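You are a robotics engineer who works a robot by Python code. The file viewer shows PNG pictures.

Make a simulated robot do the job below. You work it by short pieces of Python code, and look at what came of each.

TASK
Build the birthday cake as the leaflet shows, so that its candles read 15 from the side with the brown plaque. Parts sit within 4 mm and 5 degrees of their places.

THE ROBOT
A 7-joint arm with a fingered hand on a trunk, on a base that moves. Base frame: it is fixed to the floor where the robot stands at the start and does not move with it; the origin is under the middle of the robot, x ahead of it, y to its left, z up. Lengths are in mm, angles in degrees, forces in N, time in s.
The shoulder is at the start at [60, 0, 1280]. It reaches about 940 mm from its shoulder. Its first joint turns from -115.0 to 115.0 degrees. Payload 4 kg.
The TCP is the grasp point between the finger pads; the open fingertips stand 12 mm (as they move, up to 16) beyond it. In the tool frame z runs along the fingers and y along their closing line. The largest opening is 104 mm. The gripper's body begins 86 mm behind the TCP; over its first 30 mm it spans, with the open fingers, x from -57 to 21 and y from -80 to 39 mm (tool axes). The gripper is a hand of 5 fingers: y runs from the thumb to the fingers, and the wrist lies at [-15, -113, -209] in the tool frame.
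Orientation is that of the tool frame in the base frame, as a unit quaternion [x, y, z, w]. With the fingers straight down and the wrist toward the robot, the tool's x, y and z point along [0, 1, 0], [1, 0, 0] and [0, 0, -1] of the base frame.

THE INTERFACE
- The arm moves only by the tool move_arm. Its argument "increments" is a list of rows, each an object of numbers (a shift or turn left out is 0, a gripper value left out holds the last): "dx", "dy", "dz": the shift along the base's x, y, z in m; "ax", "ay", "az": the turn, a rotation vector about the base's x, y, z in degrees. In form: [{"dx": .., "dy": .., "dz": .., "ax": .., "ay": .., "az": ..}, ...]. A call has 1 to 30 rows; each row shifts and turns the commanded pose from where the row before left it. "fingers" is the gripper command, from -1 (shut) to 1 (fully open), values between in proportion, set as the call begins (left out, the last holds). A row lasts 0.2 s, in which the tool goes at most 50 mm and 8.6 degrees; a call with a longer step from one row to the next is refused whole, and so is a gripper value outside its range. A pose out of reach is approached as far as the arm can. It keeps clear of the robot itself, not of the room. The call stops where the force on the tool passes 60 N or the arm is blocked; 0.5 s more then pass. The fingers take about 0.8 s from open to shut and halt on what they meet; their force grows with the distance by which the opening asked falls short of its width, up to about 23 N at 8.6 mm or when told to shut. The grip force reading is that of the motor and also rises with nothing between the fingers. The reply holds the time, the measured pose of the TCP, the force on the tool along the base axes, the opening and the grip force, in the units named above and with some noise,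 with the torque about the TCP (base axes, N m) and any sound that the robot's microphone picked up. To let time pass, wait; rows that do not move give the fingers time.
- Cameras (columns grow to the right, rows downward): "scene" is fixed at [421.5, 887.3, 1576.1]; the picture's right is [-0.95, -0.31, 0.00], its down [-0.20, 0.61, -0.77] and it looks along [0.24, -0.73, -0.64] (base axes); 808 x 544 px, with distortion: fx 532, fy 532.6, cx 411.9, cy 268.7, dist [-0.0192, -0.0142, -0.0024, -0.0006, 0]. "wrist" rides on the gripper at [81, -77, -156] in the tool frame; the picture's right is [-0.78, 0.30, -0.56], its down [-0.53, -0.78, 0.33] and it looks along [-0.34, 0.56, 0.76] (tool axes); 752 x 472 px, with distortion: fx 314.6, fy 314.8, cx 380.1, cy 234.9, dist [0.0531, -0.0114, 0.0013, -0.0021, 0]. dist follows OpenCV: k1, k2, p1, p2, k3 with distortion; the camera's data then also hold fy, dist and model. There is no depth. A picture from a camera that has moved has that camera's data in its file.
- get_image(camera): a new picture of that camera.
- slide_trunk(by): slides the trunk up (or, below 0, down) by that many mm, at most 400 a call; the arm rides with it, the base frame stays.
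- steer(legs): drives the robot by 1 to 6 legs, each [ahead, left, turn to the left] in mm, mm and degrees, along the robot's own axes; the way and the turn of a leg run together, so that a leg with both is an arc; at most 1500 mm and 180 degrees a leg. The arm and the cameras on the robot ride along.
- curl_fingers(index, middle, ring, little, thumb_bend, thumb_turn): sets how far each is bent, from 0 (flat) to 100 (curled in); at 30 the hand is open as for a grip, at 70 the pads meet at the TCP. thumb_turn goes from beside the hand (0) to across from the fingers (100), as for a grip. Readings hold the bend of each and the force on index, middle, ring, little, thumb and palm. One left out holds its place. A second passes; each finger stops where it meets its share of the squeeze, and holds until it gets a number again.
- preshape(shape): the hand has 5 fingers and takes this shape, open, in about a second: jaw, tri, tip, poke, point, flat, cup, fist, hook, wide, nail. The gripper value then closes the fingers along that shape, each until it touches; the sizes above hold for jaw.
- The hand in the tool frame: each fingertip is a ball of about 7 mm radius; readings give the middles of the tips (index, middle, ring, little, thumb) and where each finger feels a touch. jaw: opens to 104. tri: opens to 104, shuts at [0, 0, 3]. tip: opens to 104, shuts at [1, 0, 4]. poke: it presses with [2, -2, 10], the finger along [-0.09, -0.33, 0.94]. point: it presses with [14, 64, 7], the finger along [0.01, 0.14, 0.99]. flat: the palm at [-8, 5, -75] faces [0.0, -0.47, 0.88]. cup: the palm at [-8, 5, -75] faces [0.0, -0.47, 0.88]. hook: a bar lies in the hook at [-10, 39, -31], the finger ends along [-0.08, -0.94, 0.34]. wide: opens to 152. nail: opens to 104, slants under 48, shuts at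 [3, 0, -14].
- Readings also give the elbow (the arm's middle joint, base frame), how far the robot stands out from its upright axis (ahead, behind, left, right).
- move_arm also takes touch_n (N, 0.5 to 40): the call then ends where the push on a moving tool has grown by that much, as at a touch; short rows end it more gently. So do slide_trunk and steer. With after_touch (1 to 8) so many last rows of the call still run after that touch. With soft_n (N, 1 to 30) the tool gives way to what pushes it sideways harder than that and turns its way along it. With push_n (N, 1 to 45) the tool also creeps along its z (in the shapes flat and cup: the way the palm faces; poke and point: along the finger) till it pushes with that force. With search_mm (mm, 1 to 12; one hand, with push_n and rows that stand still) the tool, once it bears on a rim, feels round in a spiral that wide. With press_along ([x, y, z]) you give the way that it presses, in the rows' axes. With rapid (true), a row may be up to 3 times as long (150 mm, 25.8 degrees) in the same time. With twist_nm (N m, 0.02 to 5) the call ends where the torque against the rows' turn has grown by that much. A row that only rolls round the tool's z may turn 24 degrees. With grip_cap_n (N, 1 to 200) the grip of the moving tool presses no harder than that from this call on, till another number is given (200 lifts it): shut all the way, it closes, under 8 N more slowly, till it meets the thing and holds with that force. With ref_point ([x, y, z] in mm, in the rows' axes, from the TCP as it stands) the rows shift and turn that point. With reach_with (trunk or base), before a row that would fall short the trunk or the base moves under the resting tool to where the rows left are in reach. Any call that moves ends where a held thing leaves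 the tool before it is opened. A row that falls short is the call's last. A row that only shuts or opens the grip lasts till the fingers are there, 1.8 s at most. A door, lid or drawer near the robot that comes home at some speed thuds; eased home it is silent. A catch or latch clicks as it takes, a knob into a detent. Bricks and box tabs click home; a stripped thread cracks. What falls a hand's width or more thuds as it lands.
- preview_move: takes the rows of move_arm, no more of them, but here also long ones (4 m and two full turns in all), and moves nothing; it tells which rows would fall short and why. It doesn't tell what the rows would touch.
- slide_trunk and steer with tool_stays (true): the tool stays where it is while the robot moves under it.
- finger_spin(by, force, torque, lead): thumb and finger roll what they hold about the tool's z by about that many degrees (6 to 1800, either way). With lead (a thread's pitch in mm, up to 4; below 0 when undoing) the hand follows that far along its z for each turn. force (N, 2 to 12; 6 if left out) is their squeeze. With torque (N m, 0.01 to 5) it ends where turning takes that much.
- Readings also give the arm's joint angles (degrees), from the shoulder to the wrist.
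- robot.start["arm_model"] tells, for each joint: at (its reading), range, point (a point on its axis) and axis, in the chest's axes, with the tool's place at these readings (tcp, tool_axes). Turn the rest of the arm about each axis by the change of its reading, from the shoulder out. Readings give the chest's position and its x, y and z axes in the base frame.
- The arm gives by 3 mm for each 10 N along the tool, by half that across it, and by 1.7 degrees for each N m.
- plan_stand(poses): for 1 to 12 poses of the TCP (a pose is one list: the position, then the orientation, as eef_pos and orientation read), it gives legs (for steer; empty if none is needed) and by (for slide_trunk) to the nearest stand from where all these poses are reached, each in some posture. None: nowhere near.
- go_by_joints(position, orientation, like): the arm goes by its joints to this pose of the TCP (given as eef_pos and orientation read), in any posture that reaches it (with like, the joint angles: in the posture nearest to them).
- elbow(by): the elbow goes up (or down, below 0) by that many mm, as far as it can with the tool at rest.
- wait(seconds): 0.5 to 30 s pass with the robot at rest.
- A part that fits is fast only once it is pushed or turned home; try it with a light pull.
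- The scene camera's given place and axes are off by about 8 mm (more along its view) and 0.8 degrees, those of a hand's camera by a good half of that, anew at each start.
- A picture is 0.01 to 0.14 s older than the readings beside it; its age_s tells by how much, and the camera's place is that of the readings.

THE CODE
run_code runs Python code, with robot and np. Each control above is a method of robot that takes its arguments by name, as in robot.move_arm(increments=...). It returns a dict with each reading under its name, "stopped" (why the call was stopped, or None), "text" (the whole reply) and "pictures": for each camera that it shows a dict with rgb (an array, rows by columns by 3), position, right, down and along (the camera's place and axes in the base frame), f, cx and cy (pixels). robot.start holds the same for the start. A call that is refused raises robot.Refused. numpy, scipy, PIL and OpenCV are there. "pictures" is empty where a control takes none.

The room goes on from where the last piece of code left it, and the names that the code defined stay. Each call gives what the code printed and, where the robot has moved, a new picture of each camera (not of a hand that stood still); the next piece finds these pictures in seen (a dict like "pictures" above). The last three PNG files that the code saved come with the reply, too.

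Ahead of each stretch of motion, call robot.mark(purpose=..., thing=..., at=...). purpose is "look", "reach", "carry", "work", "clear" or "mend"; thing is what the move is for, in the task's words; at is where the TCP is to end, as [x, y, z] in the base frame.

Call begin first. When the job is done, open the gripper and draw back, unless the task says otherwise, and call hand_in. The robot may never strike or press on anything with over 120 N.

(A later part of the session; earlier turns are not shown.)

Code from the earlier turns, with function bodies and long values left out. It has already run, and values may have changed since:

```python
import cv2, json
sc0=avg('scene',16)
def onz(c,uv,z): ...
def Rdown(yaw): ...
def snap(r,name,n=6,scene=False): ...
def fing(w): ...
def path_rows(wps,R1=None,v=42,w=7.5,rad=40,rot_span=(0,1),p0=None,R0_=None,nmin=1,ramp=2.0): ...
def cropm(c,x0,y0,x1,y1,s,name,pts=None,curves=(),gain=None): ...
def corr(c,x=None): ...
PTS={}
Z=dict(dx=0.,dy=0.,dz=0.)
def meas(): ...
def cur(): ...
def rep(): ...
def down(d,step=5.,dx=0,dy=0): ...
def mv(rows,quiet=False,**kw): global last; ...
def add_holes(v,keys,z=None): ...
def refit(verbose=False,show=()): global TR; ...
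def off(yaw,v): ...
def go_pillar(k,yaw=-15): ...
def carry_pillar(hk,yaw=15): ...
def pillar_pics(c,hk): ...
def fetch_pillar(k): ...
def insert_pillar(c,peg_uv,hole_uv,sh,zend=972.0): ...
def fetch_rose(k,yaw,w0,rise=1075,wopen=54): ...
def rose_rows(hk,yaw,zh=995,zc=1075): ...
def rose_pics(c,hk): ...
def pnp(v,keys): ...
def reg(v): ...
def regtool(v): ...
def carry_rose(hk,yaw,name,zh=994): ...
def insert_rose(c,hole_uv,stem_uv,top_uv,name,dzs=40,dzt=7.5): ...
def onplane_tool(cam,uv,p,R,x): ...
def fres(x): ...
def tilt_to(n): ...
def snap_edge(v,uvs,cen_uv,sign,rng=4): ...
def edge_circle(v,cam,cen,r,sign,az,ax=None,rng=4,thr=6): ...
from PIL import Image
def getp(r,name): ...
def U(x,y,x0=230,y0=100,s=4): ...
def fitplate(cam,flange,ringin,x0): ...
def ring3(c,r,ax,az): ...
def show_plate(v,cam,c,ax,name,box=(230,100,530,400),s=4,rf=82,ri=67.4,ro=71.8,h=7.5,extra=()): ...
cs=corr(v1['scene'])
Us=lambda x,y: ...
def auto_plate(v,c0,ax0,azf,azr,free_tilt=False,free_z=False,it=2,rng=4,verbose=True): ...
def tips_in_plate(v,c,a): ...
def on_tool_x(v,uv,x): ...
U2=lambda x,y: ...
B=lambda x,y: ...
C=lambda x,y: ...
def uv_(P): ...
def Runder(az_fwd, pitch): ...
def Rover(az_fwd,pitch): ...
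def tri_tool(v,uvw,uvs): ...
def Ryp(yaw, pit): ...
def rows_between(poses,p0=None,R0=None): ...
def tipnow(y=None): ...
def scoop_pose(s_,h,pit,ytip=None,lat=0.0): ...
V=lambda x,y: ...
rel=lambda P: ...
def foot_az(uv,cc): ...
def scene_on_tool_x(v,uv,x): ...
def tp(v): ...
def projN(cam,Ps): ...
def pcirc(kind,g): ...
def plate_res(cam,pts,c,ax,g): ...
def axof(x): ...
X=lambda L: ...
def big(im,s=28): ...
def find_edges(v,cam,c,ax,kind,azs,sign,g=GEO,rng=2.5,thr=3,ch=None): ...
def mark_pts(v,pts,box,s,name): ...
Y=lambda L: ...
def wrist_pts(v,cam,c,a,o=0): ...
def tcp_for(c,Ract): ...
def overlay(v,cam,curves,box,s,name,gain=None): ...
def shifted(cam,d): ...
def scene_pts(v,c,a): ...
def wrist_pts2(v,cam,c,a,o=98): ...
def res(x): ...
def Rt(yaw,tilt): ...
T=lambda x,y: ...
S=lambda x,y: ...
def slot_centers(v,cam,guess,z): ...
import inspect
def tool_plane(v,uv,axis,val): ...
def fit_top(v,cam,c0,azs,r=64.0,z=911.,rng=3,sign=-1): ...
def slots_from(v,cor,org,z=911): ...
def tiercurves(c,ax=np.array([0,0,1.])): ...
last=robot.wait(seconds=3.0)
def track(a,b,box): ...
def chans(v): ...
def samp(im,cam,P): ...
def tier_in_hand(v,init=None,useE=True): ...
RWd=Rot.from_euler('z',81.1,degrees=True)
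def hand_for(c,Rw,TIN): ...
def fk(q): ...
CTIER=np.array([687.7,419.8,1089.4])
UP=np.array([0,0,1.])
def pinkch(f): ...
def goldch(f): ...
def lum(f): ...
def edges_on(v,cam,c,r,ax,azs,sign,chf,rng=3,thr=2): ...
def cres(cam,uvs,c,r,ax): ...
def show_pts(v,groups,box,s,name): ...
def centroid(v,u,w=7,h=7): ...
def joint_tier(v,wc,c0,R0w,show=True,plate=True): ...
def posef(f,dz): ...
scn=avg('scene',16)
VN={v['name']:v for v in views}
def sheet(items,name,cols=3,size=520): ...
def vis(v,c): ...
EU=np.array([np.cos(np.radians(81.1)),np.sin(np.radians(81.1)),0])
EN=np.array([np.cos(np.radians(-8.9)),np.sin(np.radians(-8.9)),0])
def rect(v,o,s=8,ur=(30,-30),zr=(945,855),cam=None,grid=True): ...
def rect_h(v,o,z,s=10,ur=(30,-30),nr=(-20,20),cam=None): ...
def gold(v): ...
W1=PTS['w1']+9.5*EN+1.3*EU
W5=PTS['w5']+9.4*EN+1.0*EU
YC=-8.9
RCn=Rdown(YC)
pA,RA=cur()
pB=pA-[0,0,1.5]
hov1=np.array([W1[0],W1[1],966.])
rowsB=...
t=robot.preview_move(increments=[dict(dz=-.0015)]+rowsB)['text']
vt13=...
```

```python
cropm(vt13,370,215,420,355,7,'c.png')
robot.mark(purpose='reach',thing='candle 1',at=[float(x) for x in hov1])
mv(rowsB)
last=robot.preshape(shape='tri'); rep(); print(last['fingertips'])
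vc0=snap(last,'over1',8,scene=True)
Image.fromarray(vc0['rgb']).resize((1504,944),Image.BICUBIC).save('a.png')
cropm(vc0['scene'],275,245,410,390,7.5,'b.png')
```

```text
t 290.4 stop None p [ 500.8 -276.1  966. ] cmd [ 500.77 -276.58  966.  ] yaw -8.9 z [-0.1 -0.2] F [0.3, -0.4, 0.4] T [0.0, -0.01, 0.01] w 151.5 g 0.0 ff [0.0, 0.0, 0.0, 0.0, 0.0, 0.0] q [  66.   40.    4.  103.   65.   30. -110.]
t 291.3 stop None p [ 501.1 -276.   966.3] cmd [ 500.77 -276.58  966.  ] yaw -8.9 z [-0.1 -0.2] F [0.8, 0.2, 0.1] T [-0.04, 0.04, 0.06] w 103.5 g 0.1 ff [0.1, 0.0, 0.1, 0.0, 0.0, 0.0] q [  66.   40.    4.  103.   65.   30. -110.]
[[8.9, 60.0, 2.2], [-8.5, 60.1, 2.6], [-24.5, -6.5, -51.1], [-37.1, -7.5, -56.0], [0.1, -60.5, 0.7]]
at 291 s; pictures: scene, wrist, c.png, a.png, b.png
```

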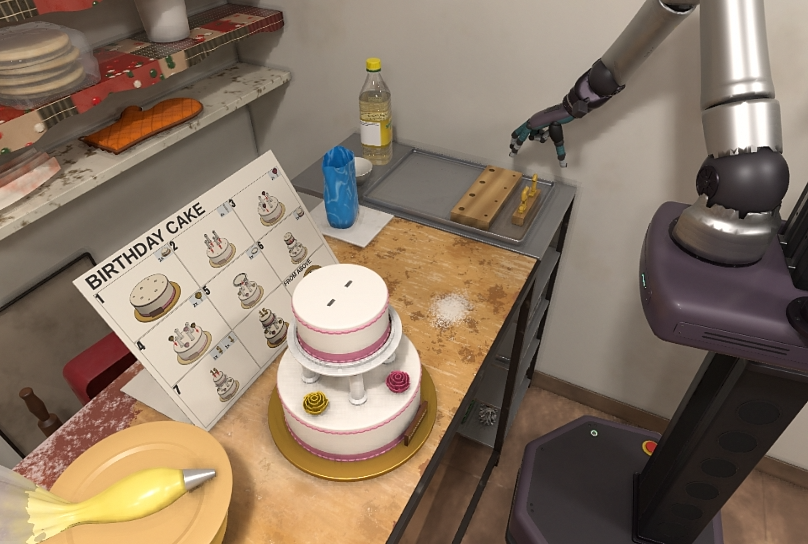

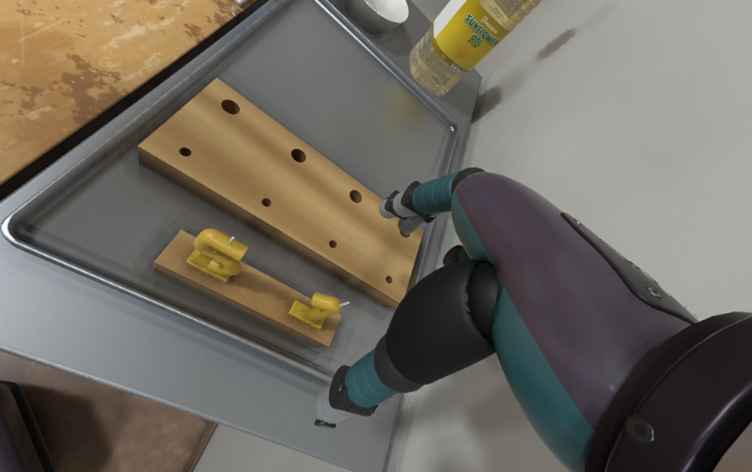

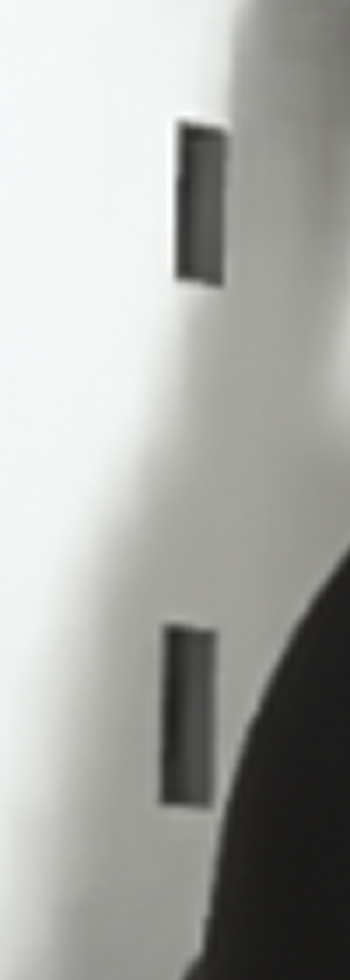

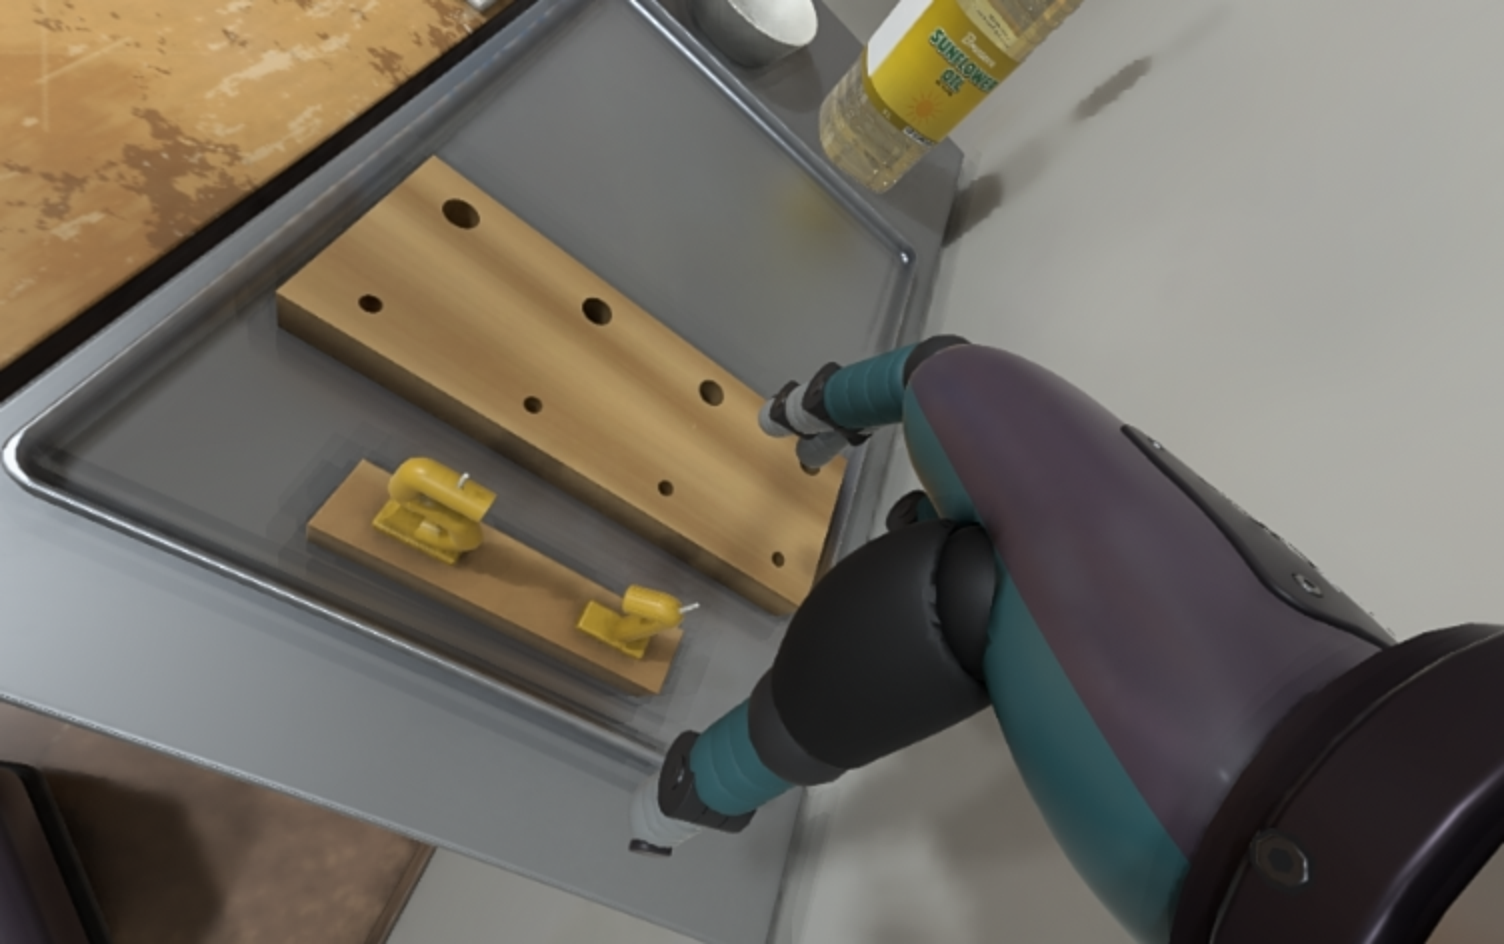

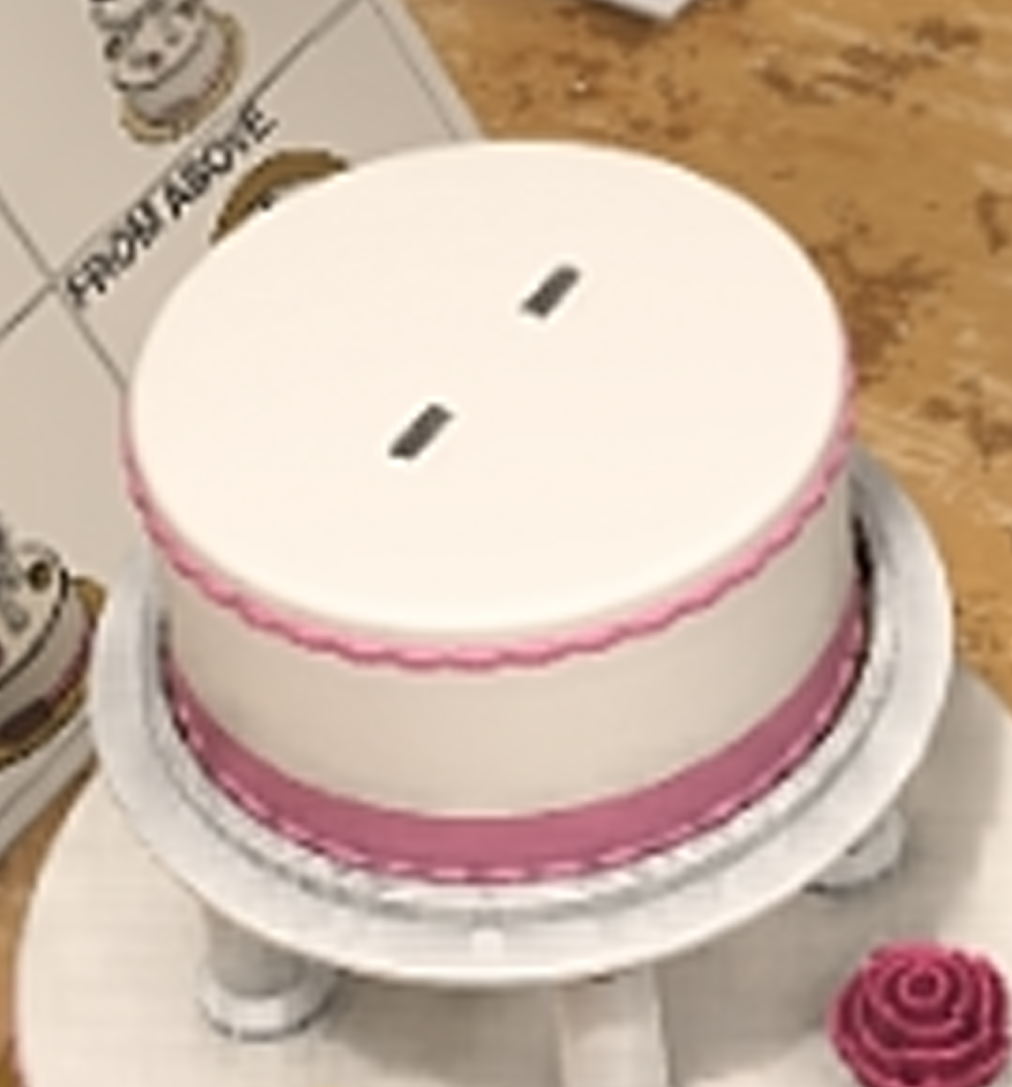

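```python
wc13=np.array([U(x,y,370,215,7) for x,y in [(178,120),(227,130),(223,288),(175,279),(164,625),(217,630),(213,808),(160,803)]])
cj3,Rj3,shj3=joint_tier(vt13,wc13,CTIER+[0,1,0],RWd,show=False)
Image.fromarray(np.vstack([np.hstack([rect_h(vc0,W1,868.5),rect_h(vc0,W1,938)]),np.hstack([rect_h(vc0,W5,868.5),rect_h(vc0,W5,938)])])).save('a.png')
cropm(vc0,280,275,360,345,13,'b.png')
```

```text
top [ 687.71  420.97 1090.07] base [ 687.73  421.02 1018.07] axis [-0.02 -0.05] az 80.8 cam shift [ 0.71 -0.04 -0.85] rms 0.68 34 47 42 48
at 291 s; pictures: a.png, b.png
```

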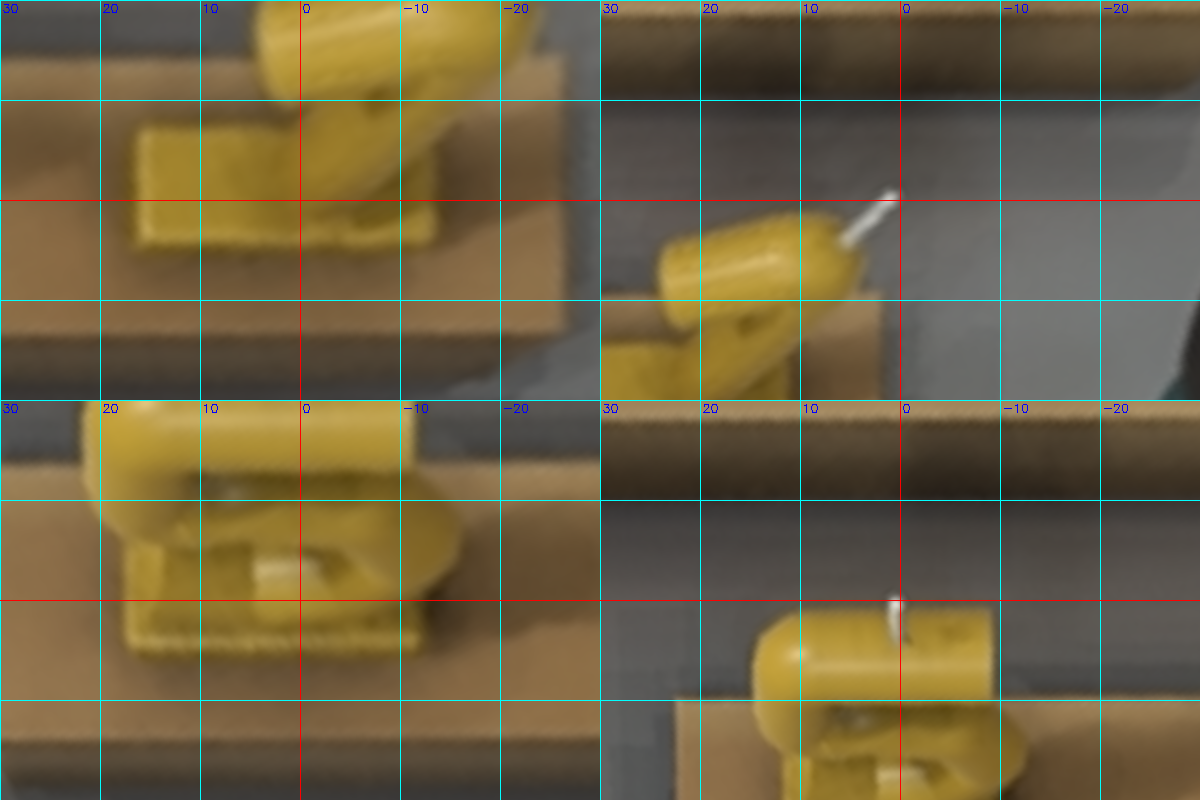

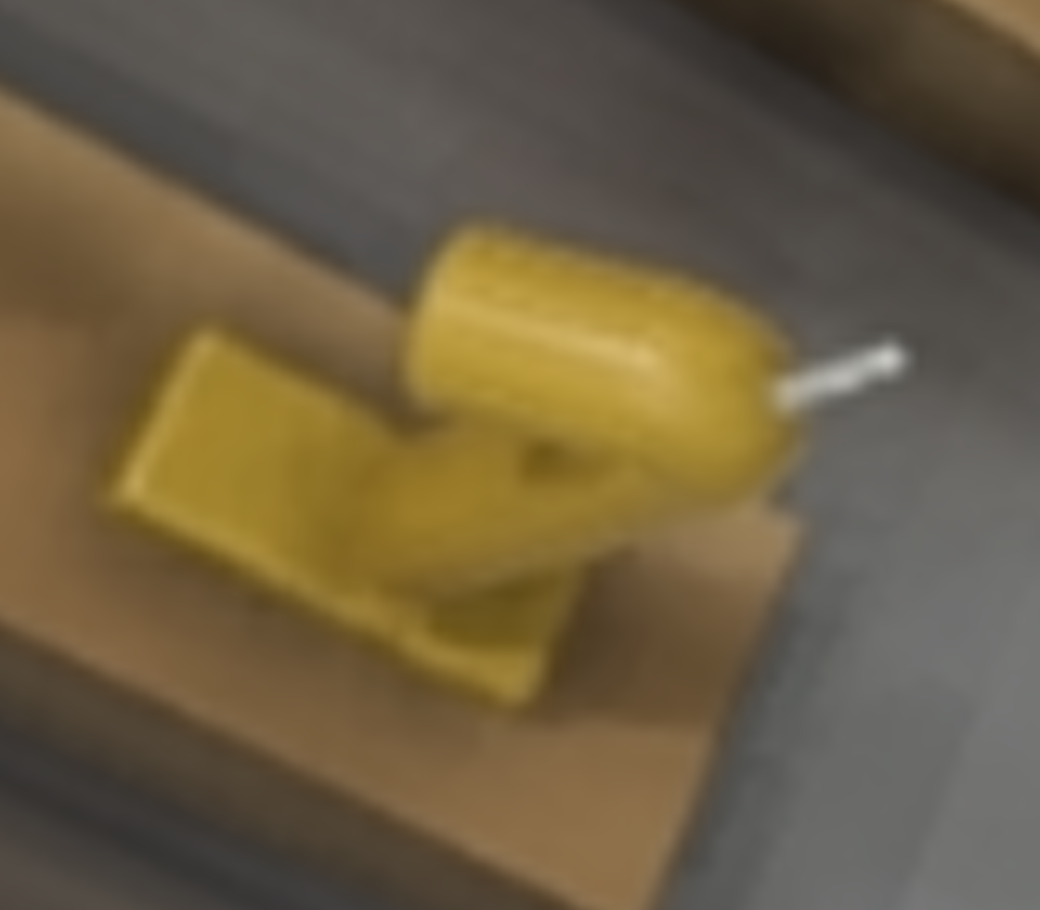

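```python
SL1=cj3+21.07*Rj3.apply([1.,0,0]); SL5=cj3-21.07*Rj3.apply([1.,0,0]); print(SL1,SL5)
def rodcurves(o,poly,r=5.):
    P3=np.array([[o[0],o[1],0]+u*EU+z*UP for u,z in poly]); out=[np.concatenate([np.linspace(P3[i],P3[i+1],8) for i in range(len(P3)-1)])]
    rings=[]
    for c_a,c_b in ((P3[0],P3[1]),(P3[-1],P3[-2])):
        d_=(c_b-c_a)/np.linalg.norm(c_b-c_a); e_=np.cross(d_,EN); a=np.radians(np.arange(0,360,15))
        rings.append(c_a+r*(np.outer(np.cos(a),EN)+np.outer(np.sin(a),e_)))
    a=np.radians(np.arange(0,360,15)); 
    return out+[np.concatenate(rings)]
def ov_sheet(items,name,size=520,cols=3):
    ims=[]
    for v,c3,half,curves in items:
        cam=corr(v); u=projN(cam,[np.array(c3,float)])[0]; dist=(np.array(c3)-np.array(cam['position']))@np.array(cam['along']); h=int(half*cam['f']/dist*1.15)
        x0,y0=int(u[0]-h),int(u[1]-h); s=size/(2*h)
        im=cropm(v,x0,y0,x0+2*h,y0+2*h,s,None); im=cv2.resize(im,(size,size)).copy()
        for i,cv_ in enumerate(curves):
            for w in projN(cam,cv_): cv2.circle(im,(int((w[0]-x0+.5)*s),int((w[1]-y0+.5)*s)),2,[(255,0,0),(0,0,255),(0,255,0)][i%3],-1)
        ims.append(im)
    while len(ims)%cols: ims.append(np.zeros_like(ims[0]))
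    Image.fromarray(np.vstack([np.hstack(ims[i:i+cols]) for i in range(0,len(ims),cols)])).save(name)
def footc(o,z=869.5,uc=2.3): 
    c=np.array([o[0],o[1],z])+uc*EU; k=[c+15*a*EU+6*b*EN for a,b in((1,1),(1,-1),(-1,-1),(-1,1),(1,1))]
    return np.concatenate([np.linspace(k[i],k[i+1],7) for i in range(4)])
poly1=[(13.5,912.5),(0,922),(0,869.5)]
o1=PTS['w1']+0.6*EN; o1n=W1+0.9*EN
ov_sheet([(VN[n],o1-[0,0,35],42,rodcurves(o1,poly1)+[footc(o1)]) for n in('atr3','atr4','stand','start')]+[(vc0,o1n-[0,0,35],42,rodcurves(o1n,poly1)+[footc(o1n)]),(vc0['scene'],o1n-[0,0,35],42,rodcurves(o1n,poly1)+[footc(o1n)])],'a.png')
```

```text
[ 691.09  441.76 1090.09] [ 684.33  400.17 1090.05]
at 291 s; pictures: a.png
```

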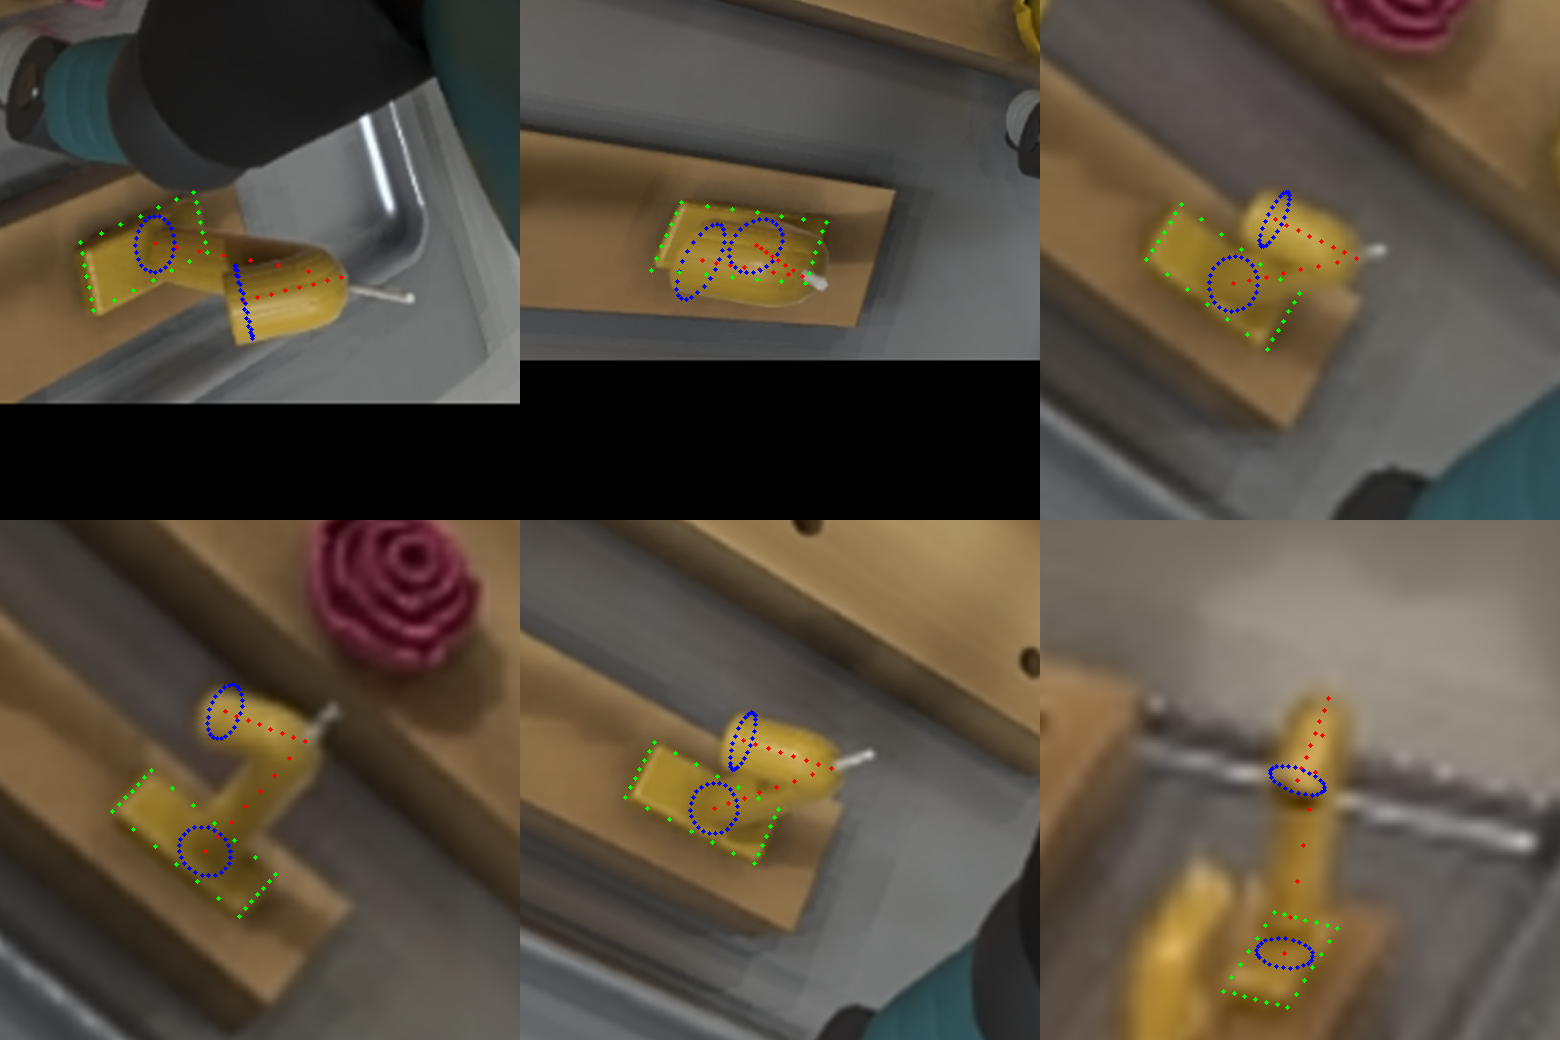

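```python
poly1=[(14.3,910.5),(0,922),(0,869.5)]
O1=W1+0.8*EN
g1=np.array([O1[0],O1[1],916.])+5.3*EU-np.array([.2,.5,.2])
robot.mark(purpose='reach',thing='candle 1',at=[float(x) for x in g1])
mv(path_rows([g1],v=14,ramp=1.5),fingers=fing(34)); print(last['fingertips'])
vc1=snap(last,'at1',8,scene=True)
p,R=tp(vc1)
tipsw=np.array([p+R.apply(t) for t in np.array(last['fingertips'])[[0,1,4]]])
print('tips u,n,z',[(round((t-O1)@EU,1),round((t-O1)@EN,1),round(t[2],1)) for t in tipsw])
ov_sheet([(vc1,O1-[0,0,35],45,rodcurves(O1,poly1)+[footc(O1),tipsw]),(vc1['scene'],O1-[0,0,35],50,rodcurves(O1,poly1)+[footc(O1),tipsw])],'a.png',size=780,cols=2)
```

```text
t 293.0 stop None p [ 503.3 -270.4  916.5] cmd [ 502.18 -271.97  915.8 ] yaw -8.9 z [-0.1 -0.2] F [0.1, 0.5, 0.0] T [0.01, 0.0, -0.01] w 31.3 g 0.1 ff [0.0, 0.0, 0.1, 0.0, 0.1, 0.0] q [  69.   47.    9.  103.   72.   24. -121.]
[[8.2, 19.2, 2.8], [-9.3, 20.9, 2.7], [-24.7, -6.8, -57.5], [-35.6, -7.7, -62.6], [1.3, -18.0, 2.6]]
tips u,n,z [(np.float64(13.4), np.float64(19.0), np.float64(913.1)), (np.float64(-4.1), np.float64(20.7), np.float64(913.3)), (np.float64(6.4), np.float64(-18.2), np.float64(913.5))]
at 293 s; pictures: scene, wrist, a.png
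```

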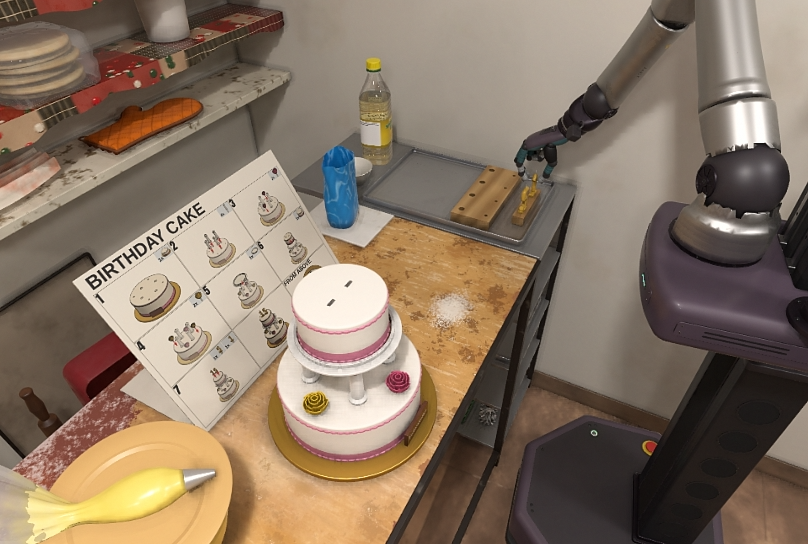

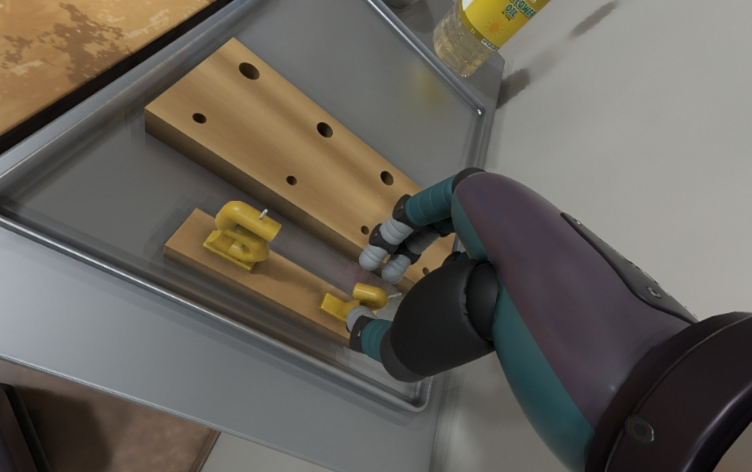

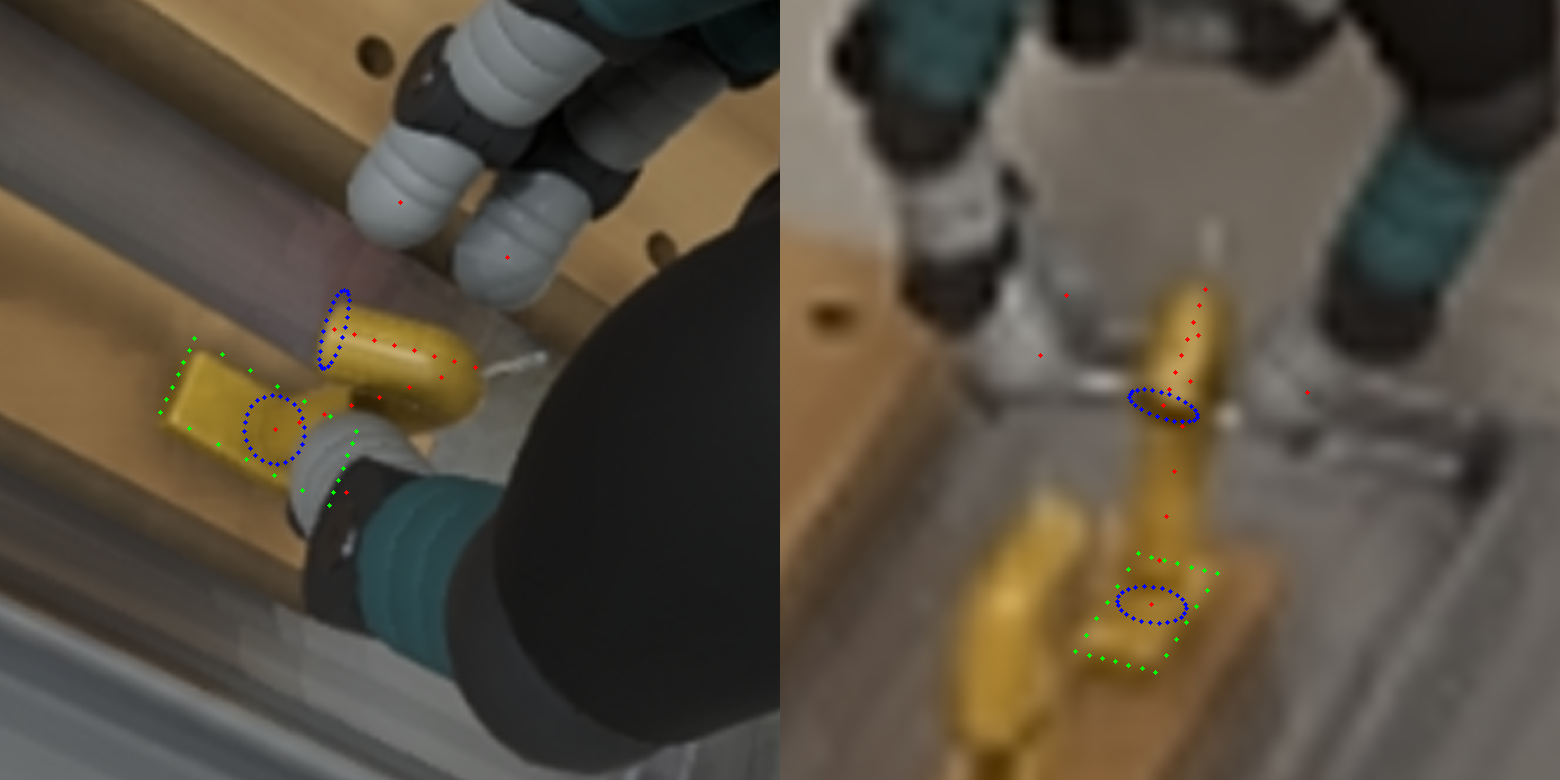

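```python
d_=-1.2*EN-0.3*EU
mv([dict(dx=d_[0]/1e3,dy=d_[1]/1e3),Z],fingers=-1,grip_cap_n=7.5); print(last['fingertips'])
vc2=snap(last,'grip1',8,scene=True)
p,R=tp(vc2)
ov_sheet([(vc2,O1-[0,0,35],45,[footc(O1)]),(vc2['scene'],O1-[0,0,35],50,rodcurves(O1,poly1)+[footc(O1)])],'a.png',size=780,cols=2)
```

```text
t 294.1 stop None p [ 502.1 -269.6  915.6] cmd [ 500.95 -272.08  915.8 ] yaw -8.9 z [-0.1 -0.2] F [0.0, -0.7, 0.9] T [0.01, 0.0, -0.03] w 5.9 g 0.0 ff [1.2, 0.1, 0.1, 0.1, 1.0, 0.1] q [  70.   47.   10.  103.   72.   24. -121.]
   | touch: [[8.7, 3.1, 4.4], -, -, -, [2.5, -5.6, 1.7]]
[[9.3, 9.3, 5.1], [-8.8, 10.3, 4.1], [-25.2, -7.1, -55.5], [-35.8, -8.1, -60.9], [-0.6, -12.0, 3.2]]
at 294 s; pictures: scene, wrist, a.png
```

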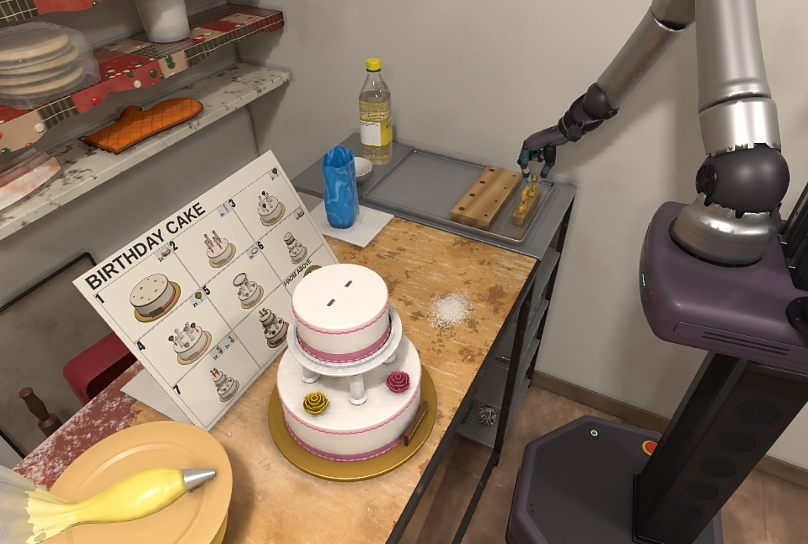

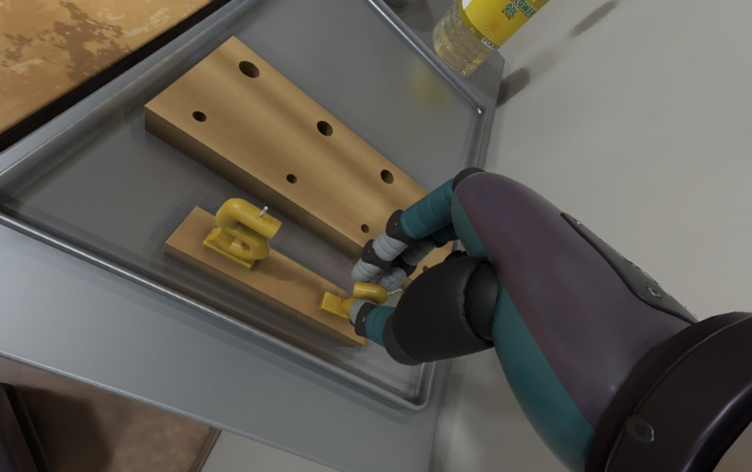

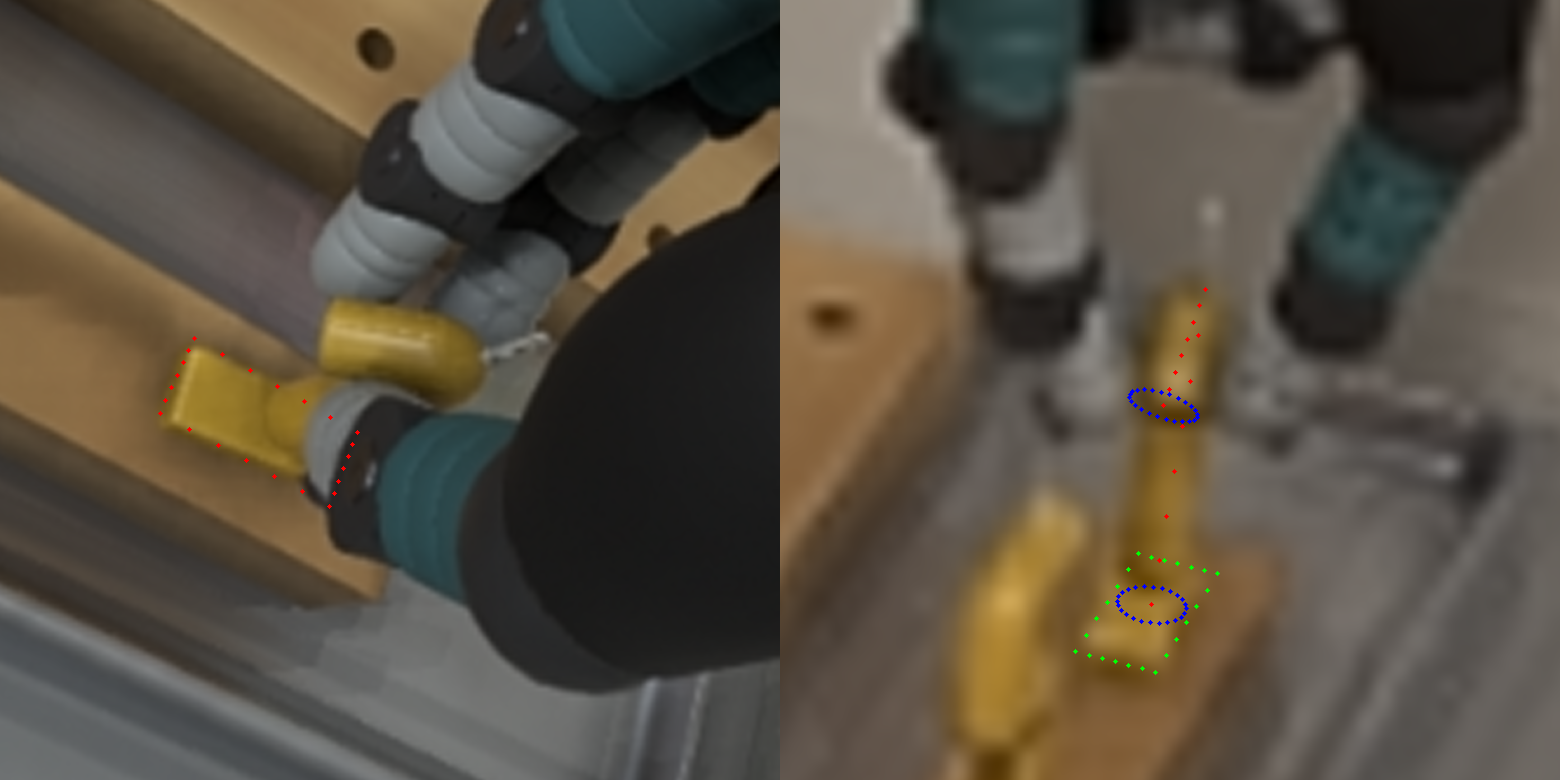

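```python
mv([Z],fingers=-1); print(last['fingertips'])
vc3=snap(last,'grip1b',8,scene=True)
ov_sheet([(vc3,O1-[0,0,35],45,[footc(O1)]),(vc3['scene'],O1-[0,0,35],50,rodcurves(O1,poly1)+[footc(O1)])],'a.png',size=780,cols=2)
```

```text
t 295.0 stop None p [ 502.  -269.5  915.5] cmd [ 500.95 -272.08  915.8 ] yaw -8.9 z [ 0.1 -0.2] F [0.0, 0.3, 0.1] T [-0.01, 0.01, -0.03] w 2.3 g 7.4 ff [4.9, 2.1, 0.0, 0.0, 6.8, 0.0] q [  70.   47.   10.  103.   72.   24. -122.]
   | mean force: [-0.2, -0.07, 0.36]
   | touch: [[8.9, 1.4, 4.3], [-5.6, 4.4, 3.9], -, -, [0.7, -6.3, 2.6]]
[[9.2, 7.7, 4.9], [-8.8, 9.9, 4.1], [-24.6, -7.2, -59.7], [-35.6, -7.5, -66.3], [0.0, -10.6, 2.7]]
at 295 s; pictures: scene, wrist, a.png
```

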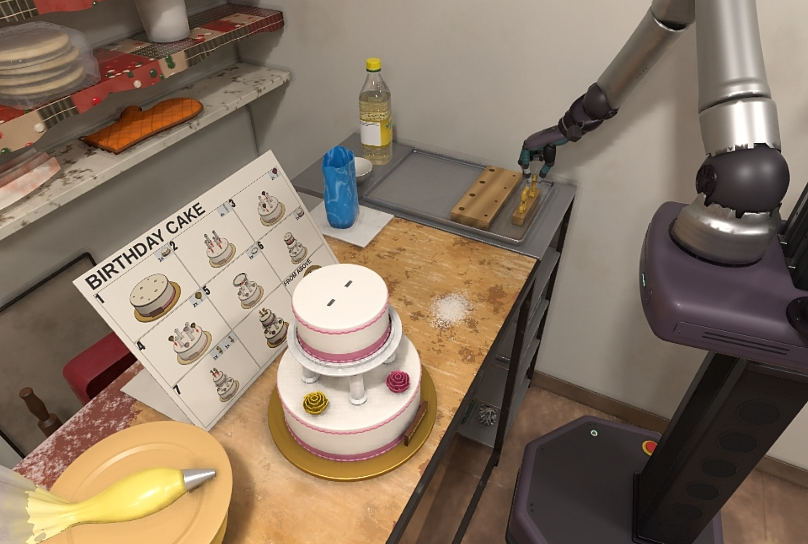

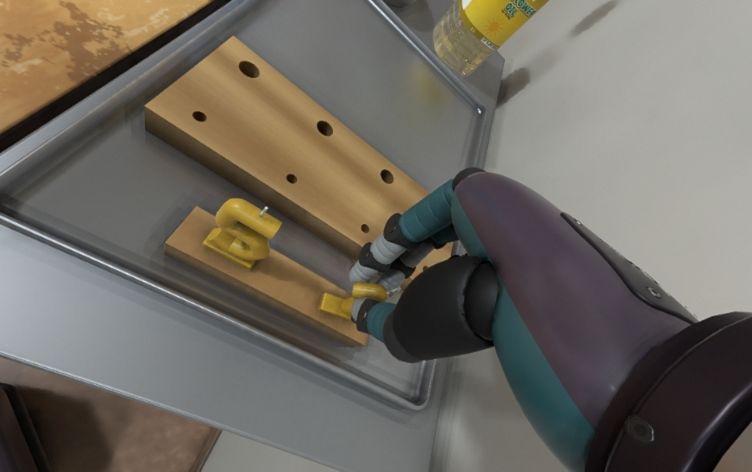

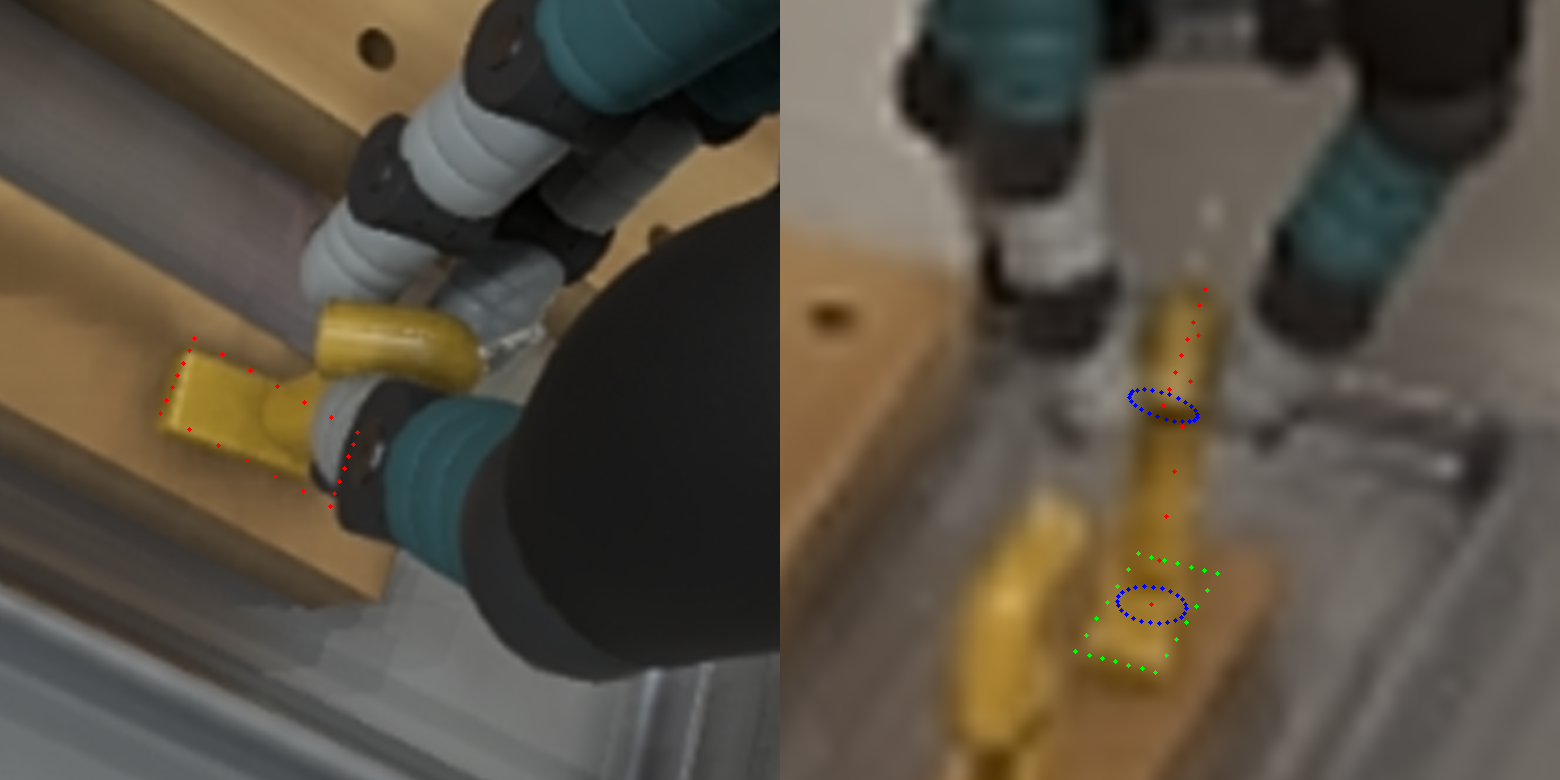

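```python
pA,RA=cur()
robot.mark(purpose='carry',thing='candle 1',at=[float(pA[0]),float(pA[1]),float(pA[2]+32)])
mv([dict(dz=x/1e3) for x in (2,4,6,7,7,6)]); print(last['fingertips'])
vc4=snap(last,'lift1',10,scene=True)
ov_sheet([(vc4,O1-[0,0,15],50,[footc(O1)]),(vc4['scene'],O1-[0,0,15],60,[footc(O1)])],'a.png',size=780,cols=2)
```

```text
t 296.7 stop None p [ 501.8 -269.9  946.9] cmd [ 500.95 -272.08  947.8 ] yaw -8.9 z [ 0.1 -0.2] F [-0.3, -0.1, -0.5] T [-0.02, -0.02, -0.02] w 2.4 g 7.3 ff [4.9, 2.8, 0.0, 0.1, 7.7, 0.0] q [  68.   42.    7.  104.   68.   27. -115.]
   | touch: [[9.5, 1.9, 3.1], [-6.2, 4.2, 2.7], -, -, [2.0, -6.0, 2.0]]
[[9.2, 7.7, 4.9], [-8.2, 9.3, 3.7], [-25.5, -4.9, -65.5], [-37.0, -4.7, -70.8], [-0.6, -10.1, 3.6]]
at 297 s; pictures: scene, wrist, a.png
```

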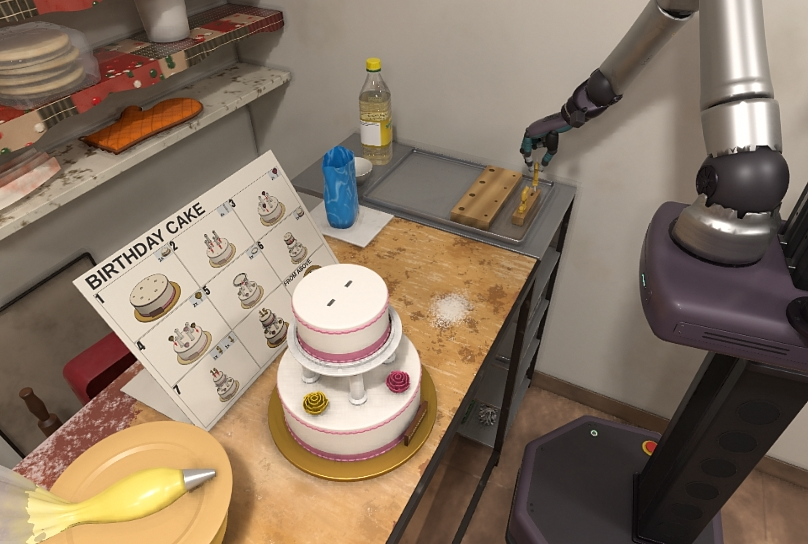

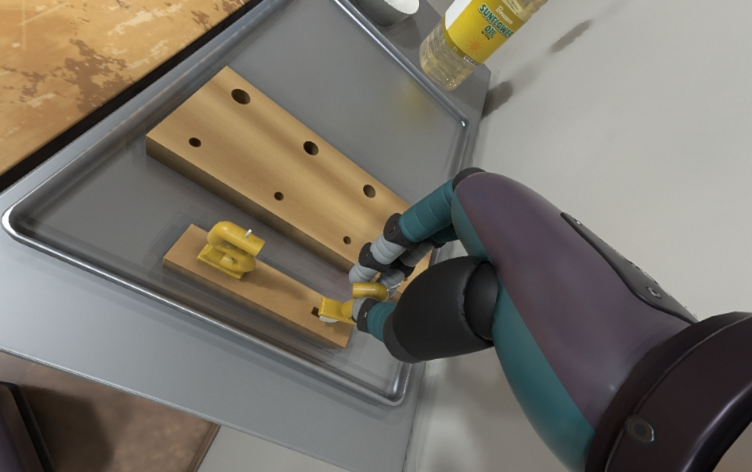

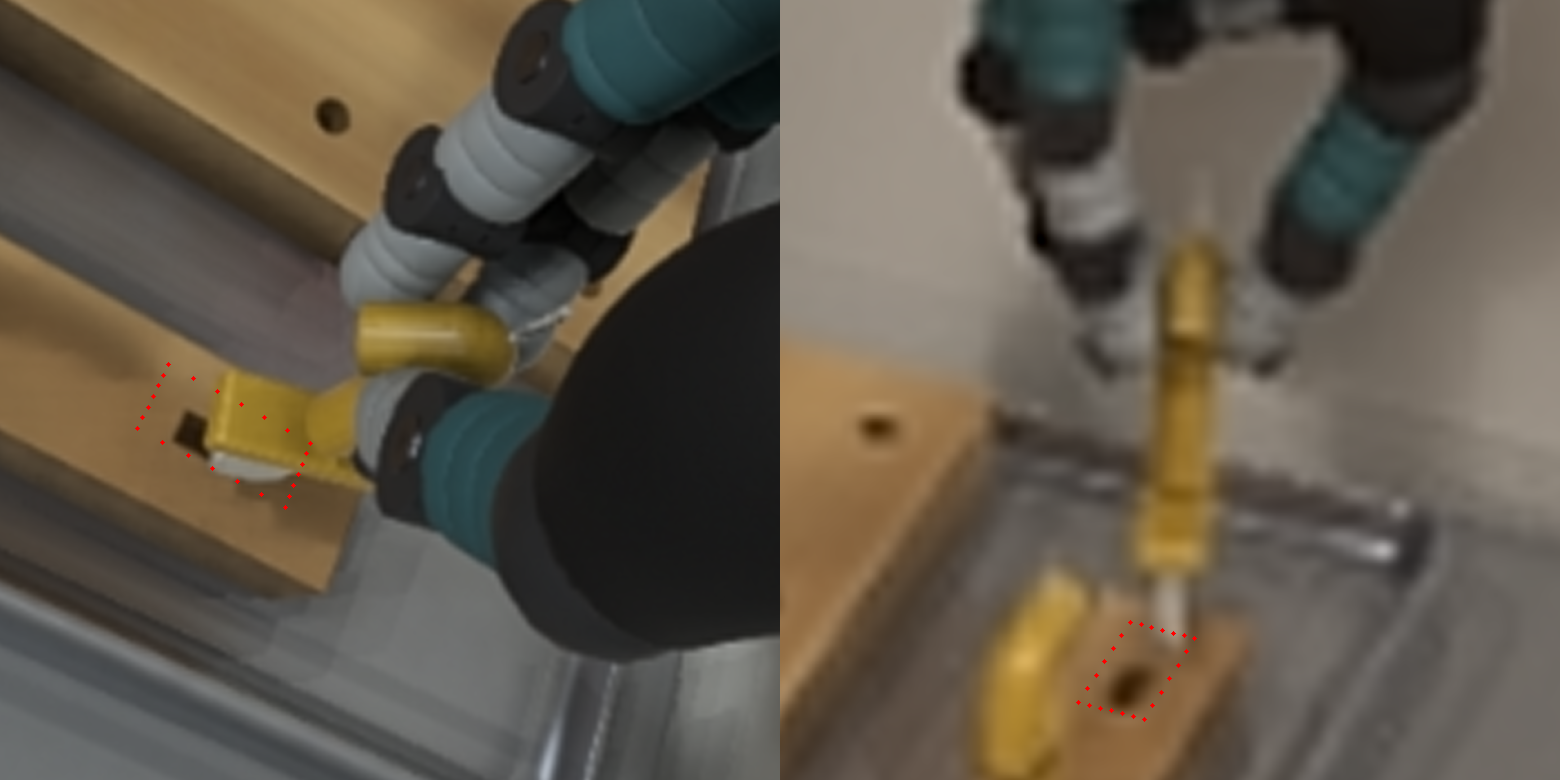

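```python
cropm(vc4,308,270,408,335,14,'a.png',gain=(0,200))
cropm(vc4['scene'],520,150,552,210,18,'b.png',gain=(20,200))
cropm(vc1,308,270,408,335,14,'c.png',gain=(0,200))
```

```text
at 297 s; pictures: a.png, b.png, c.png
```

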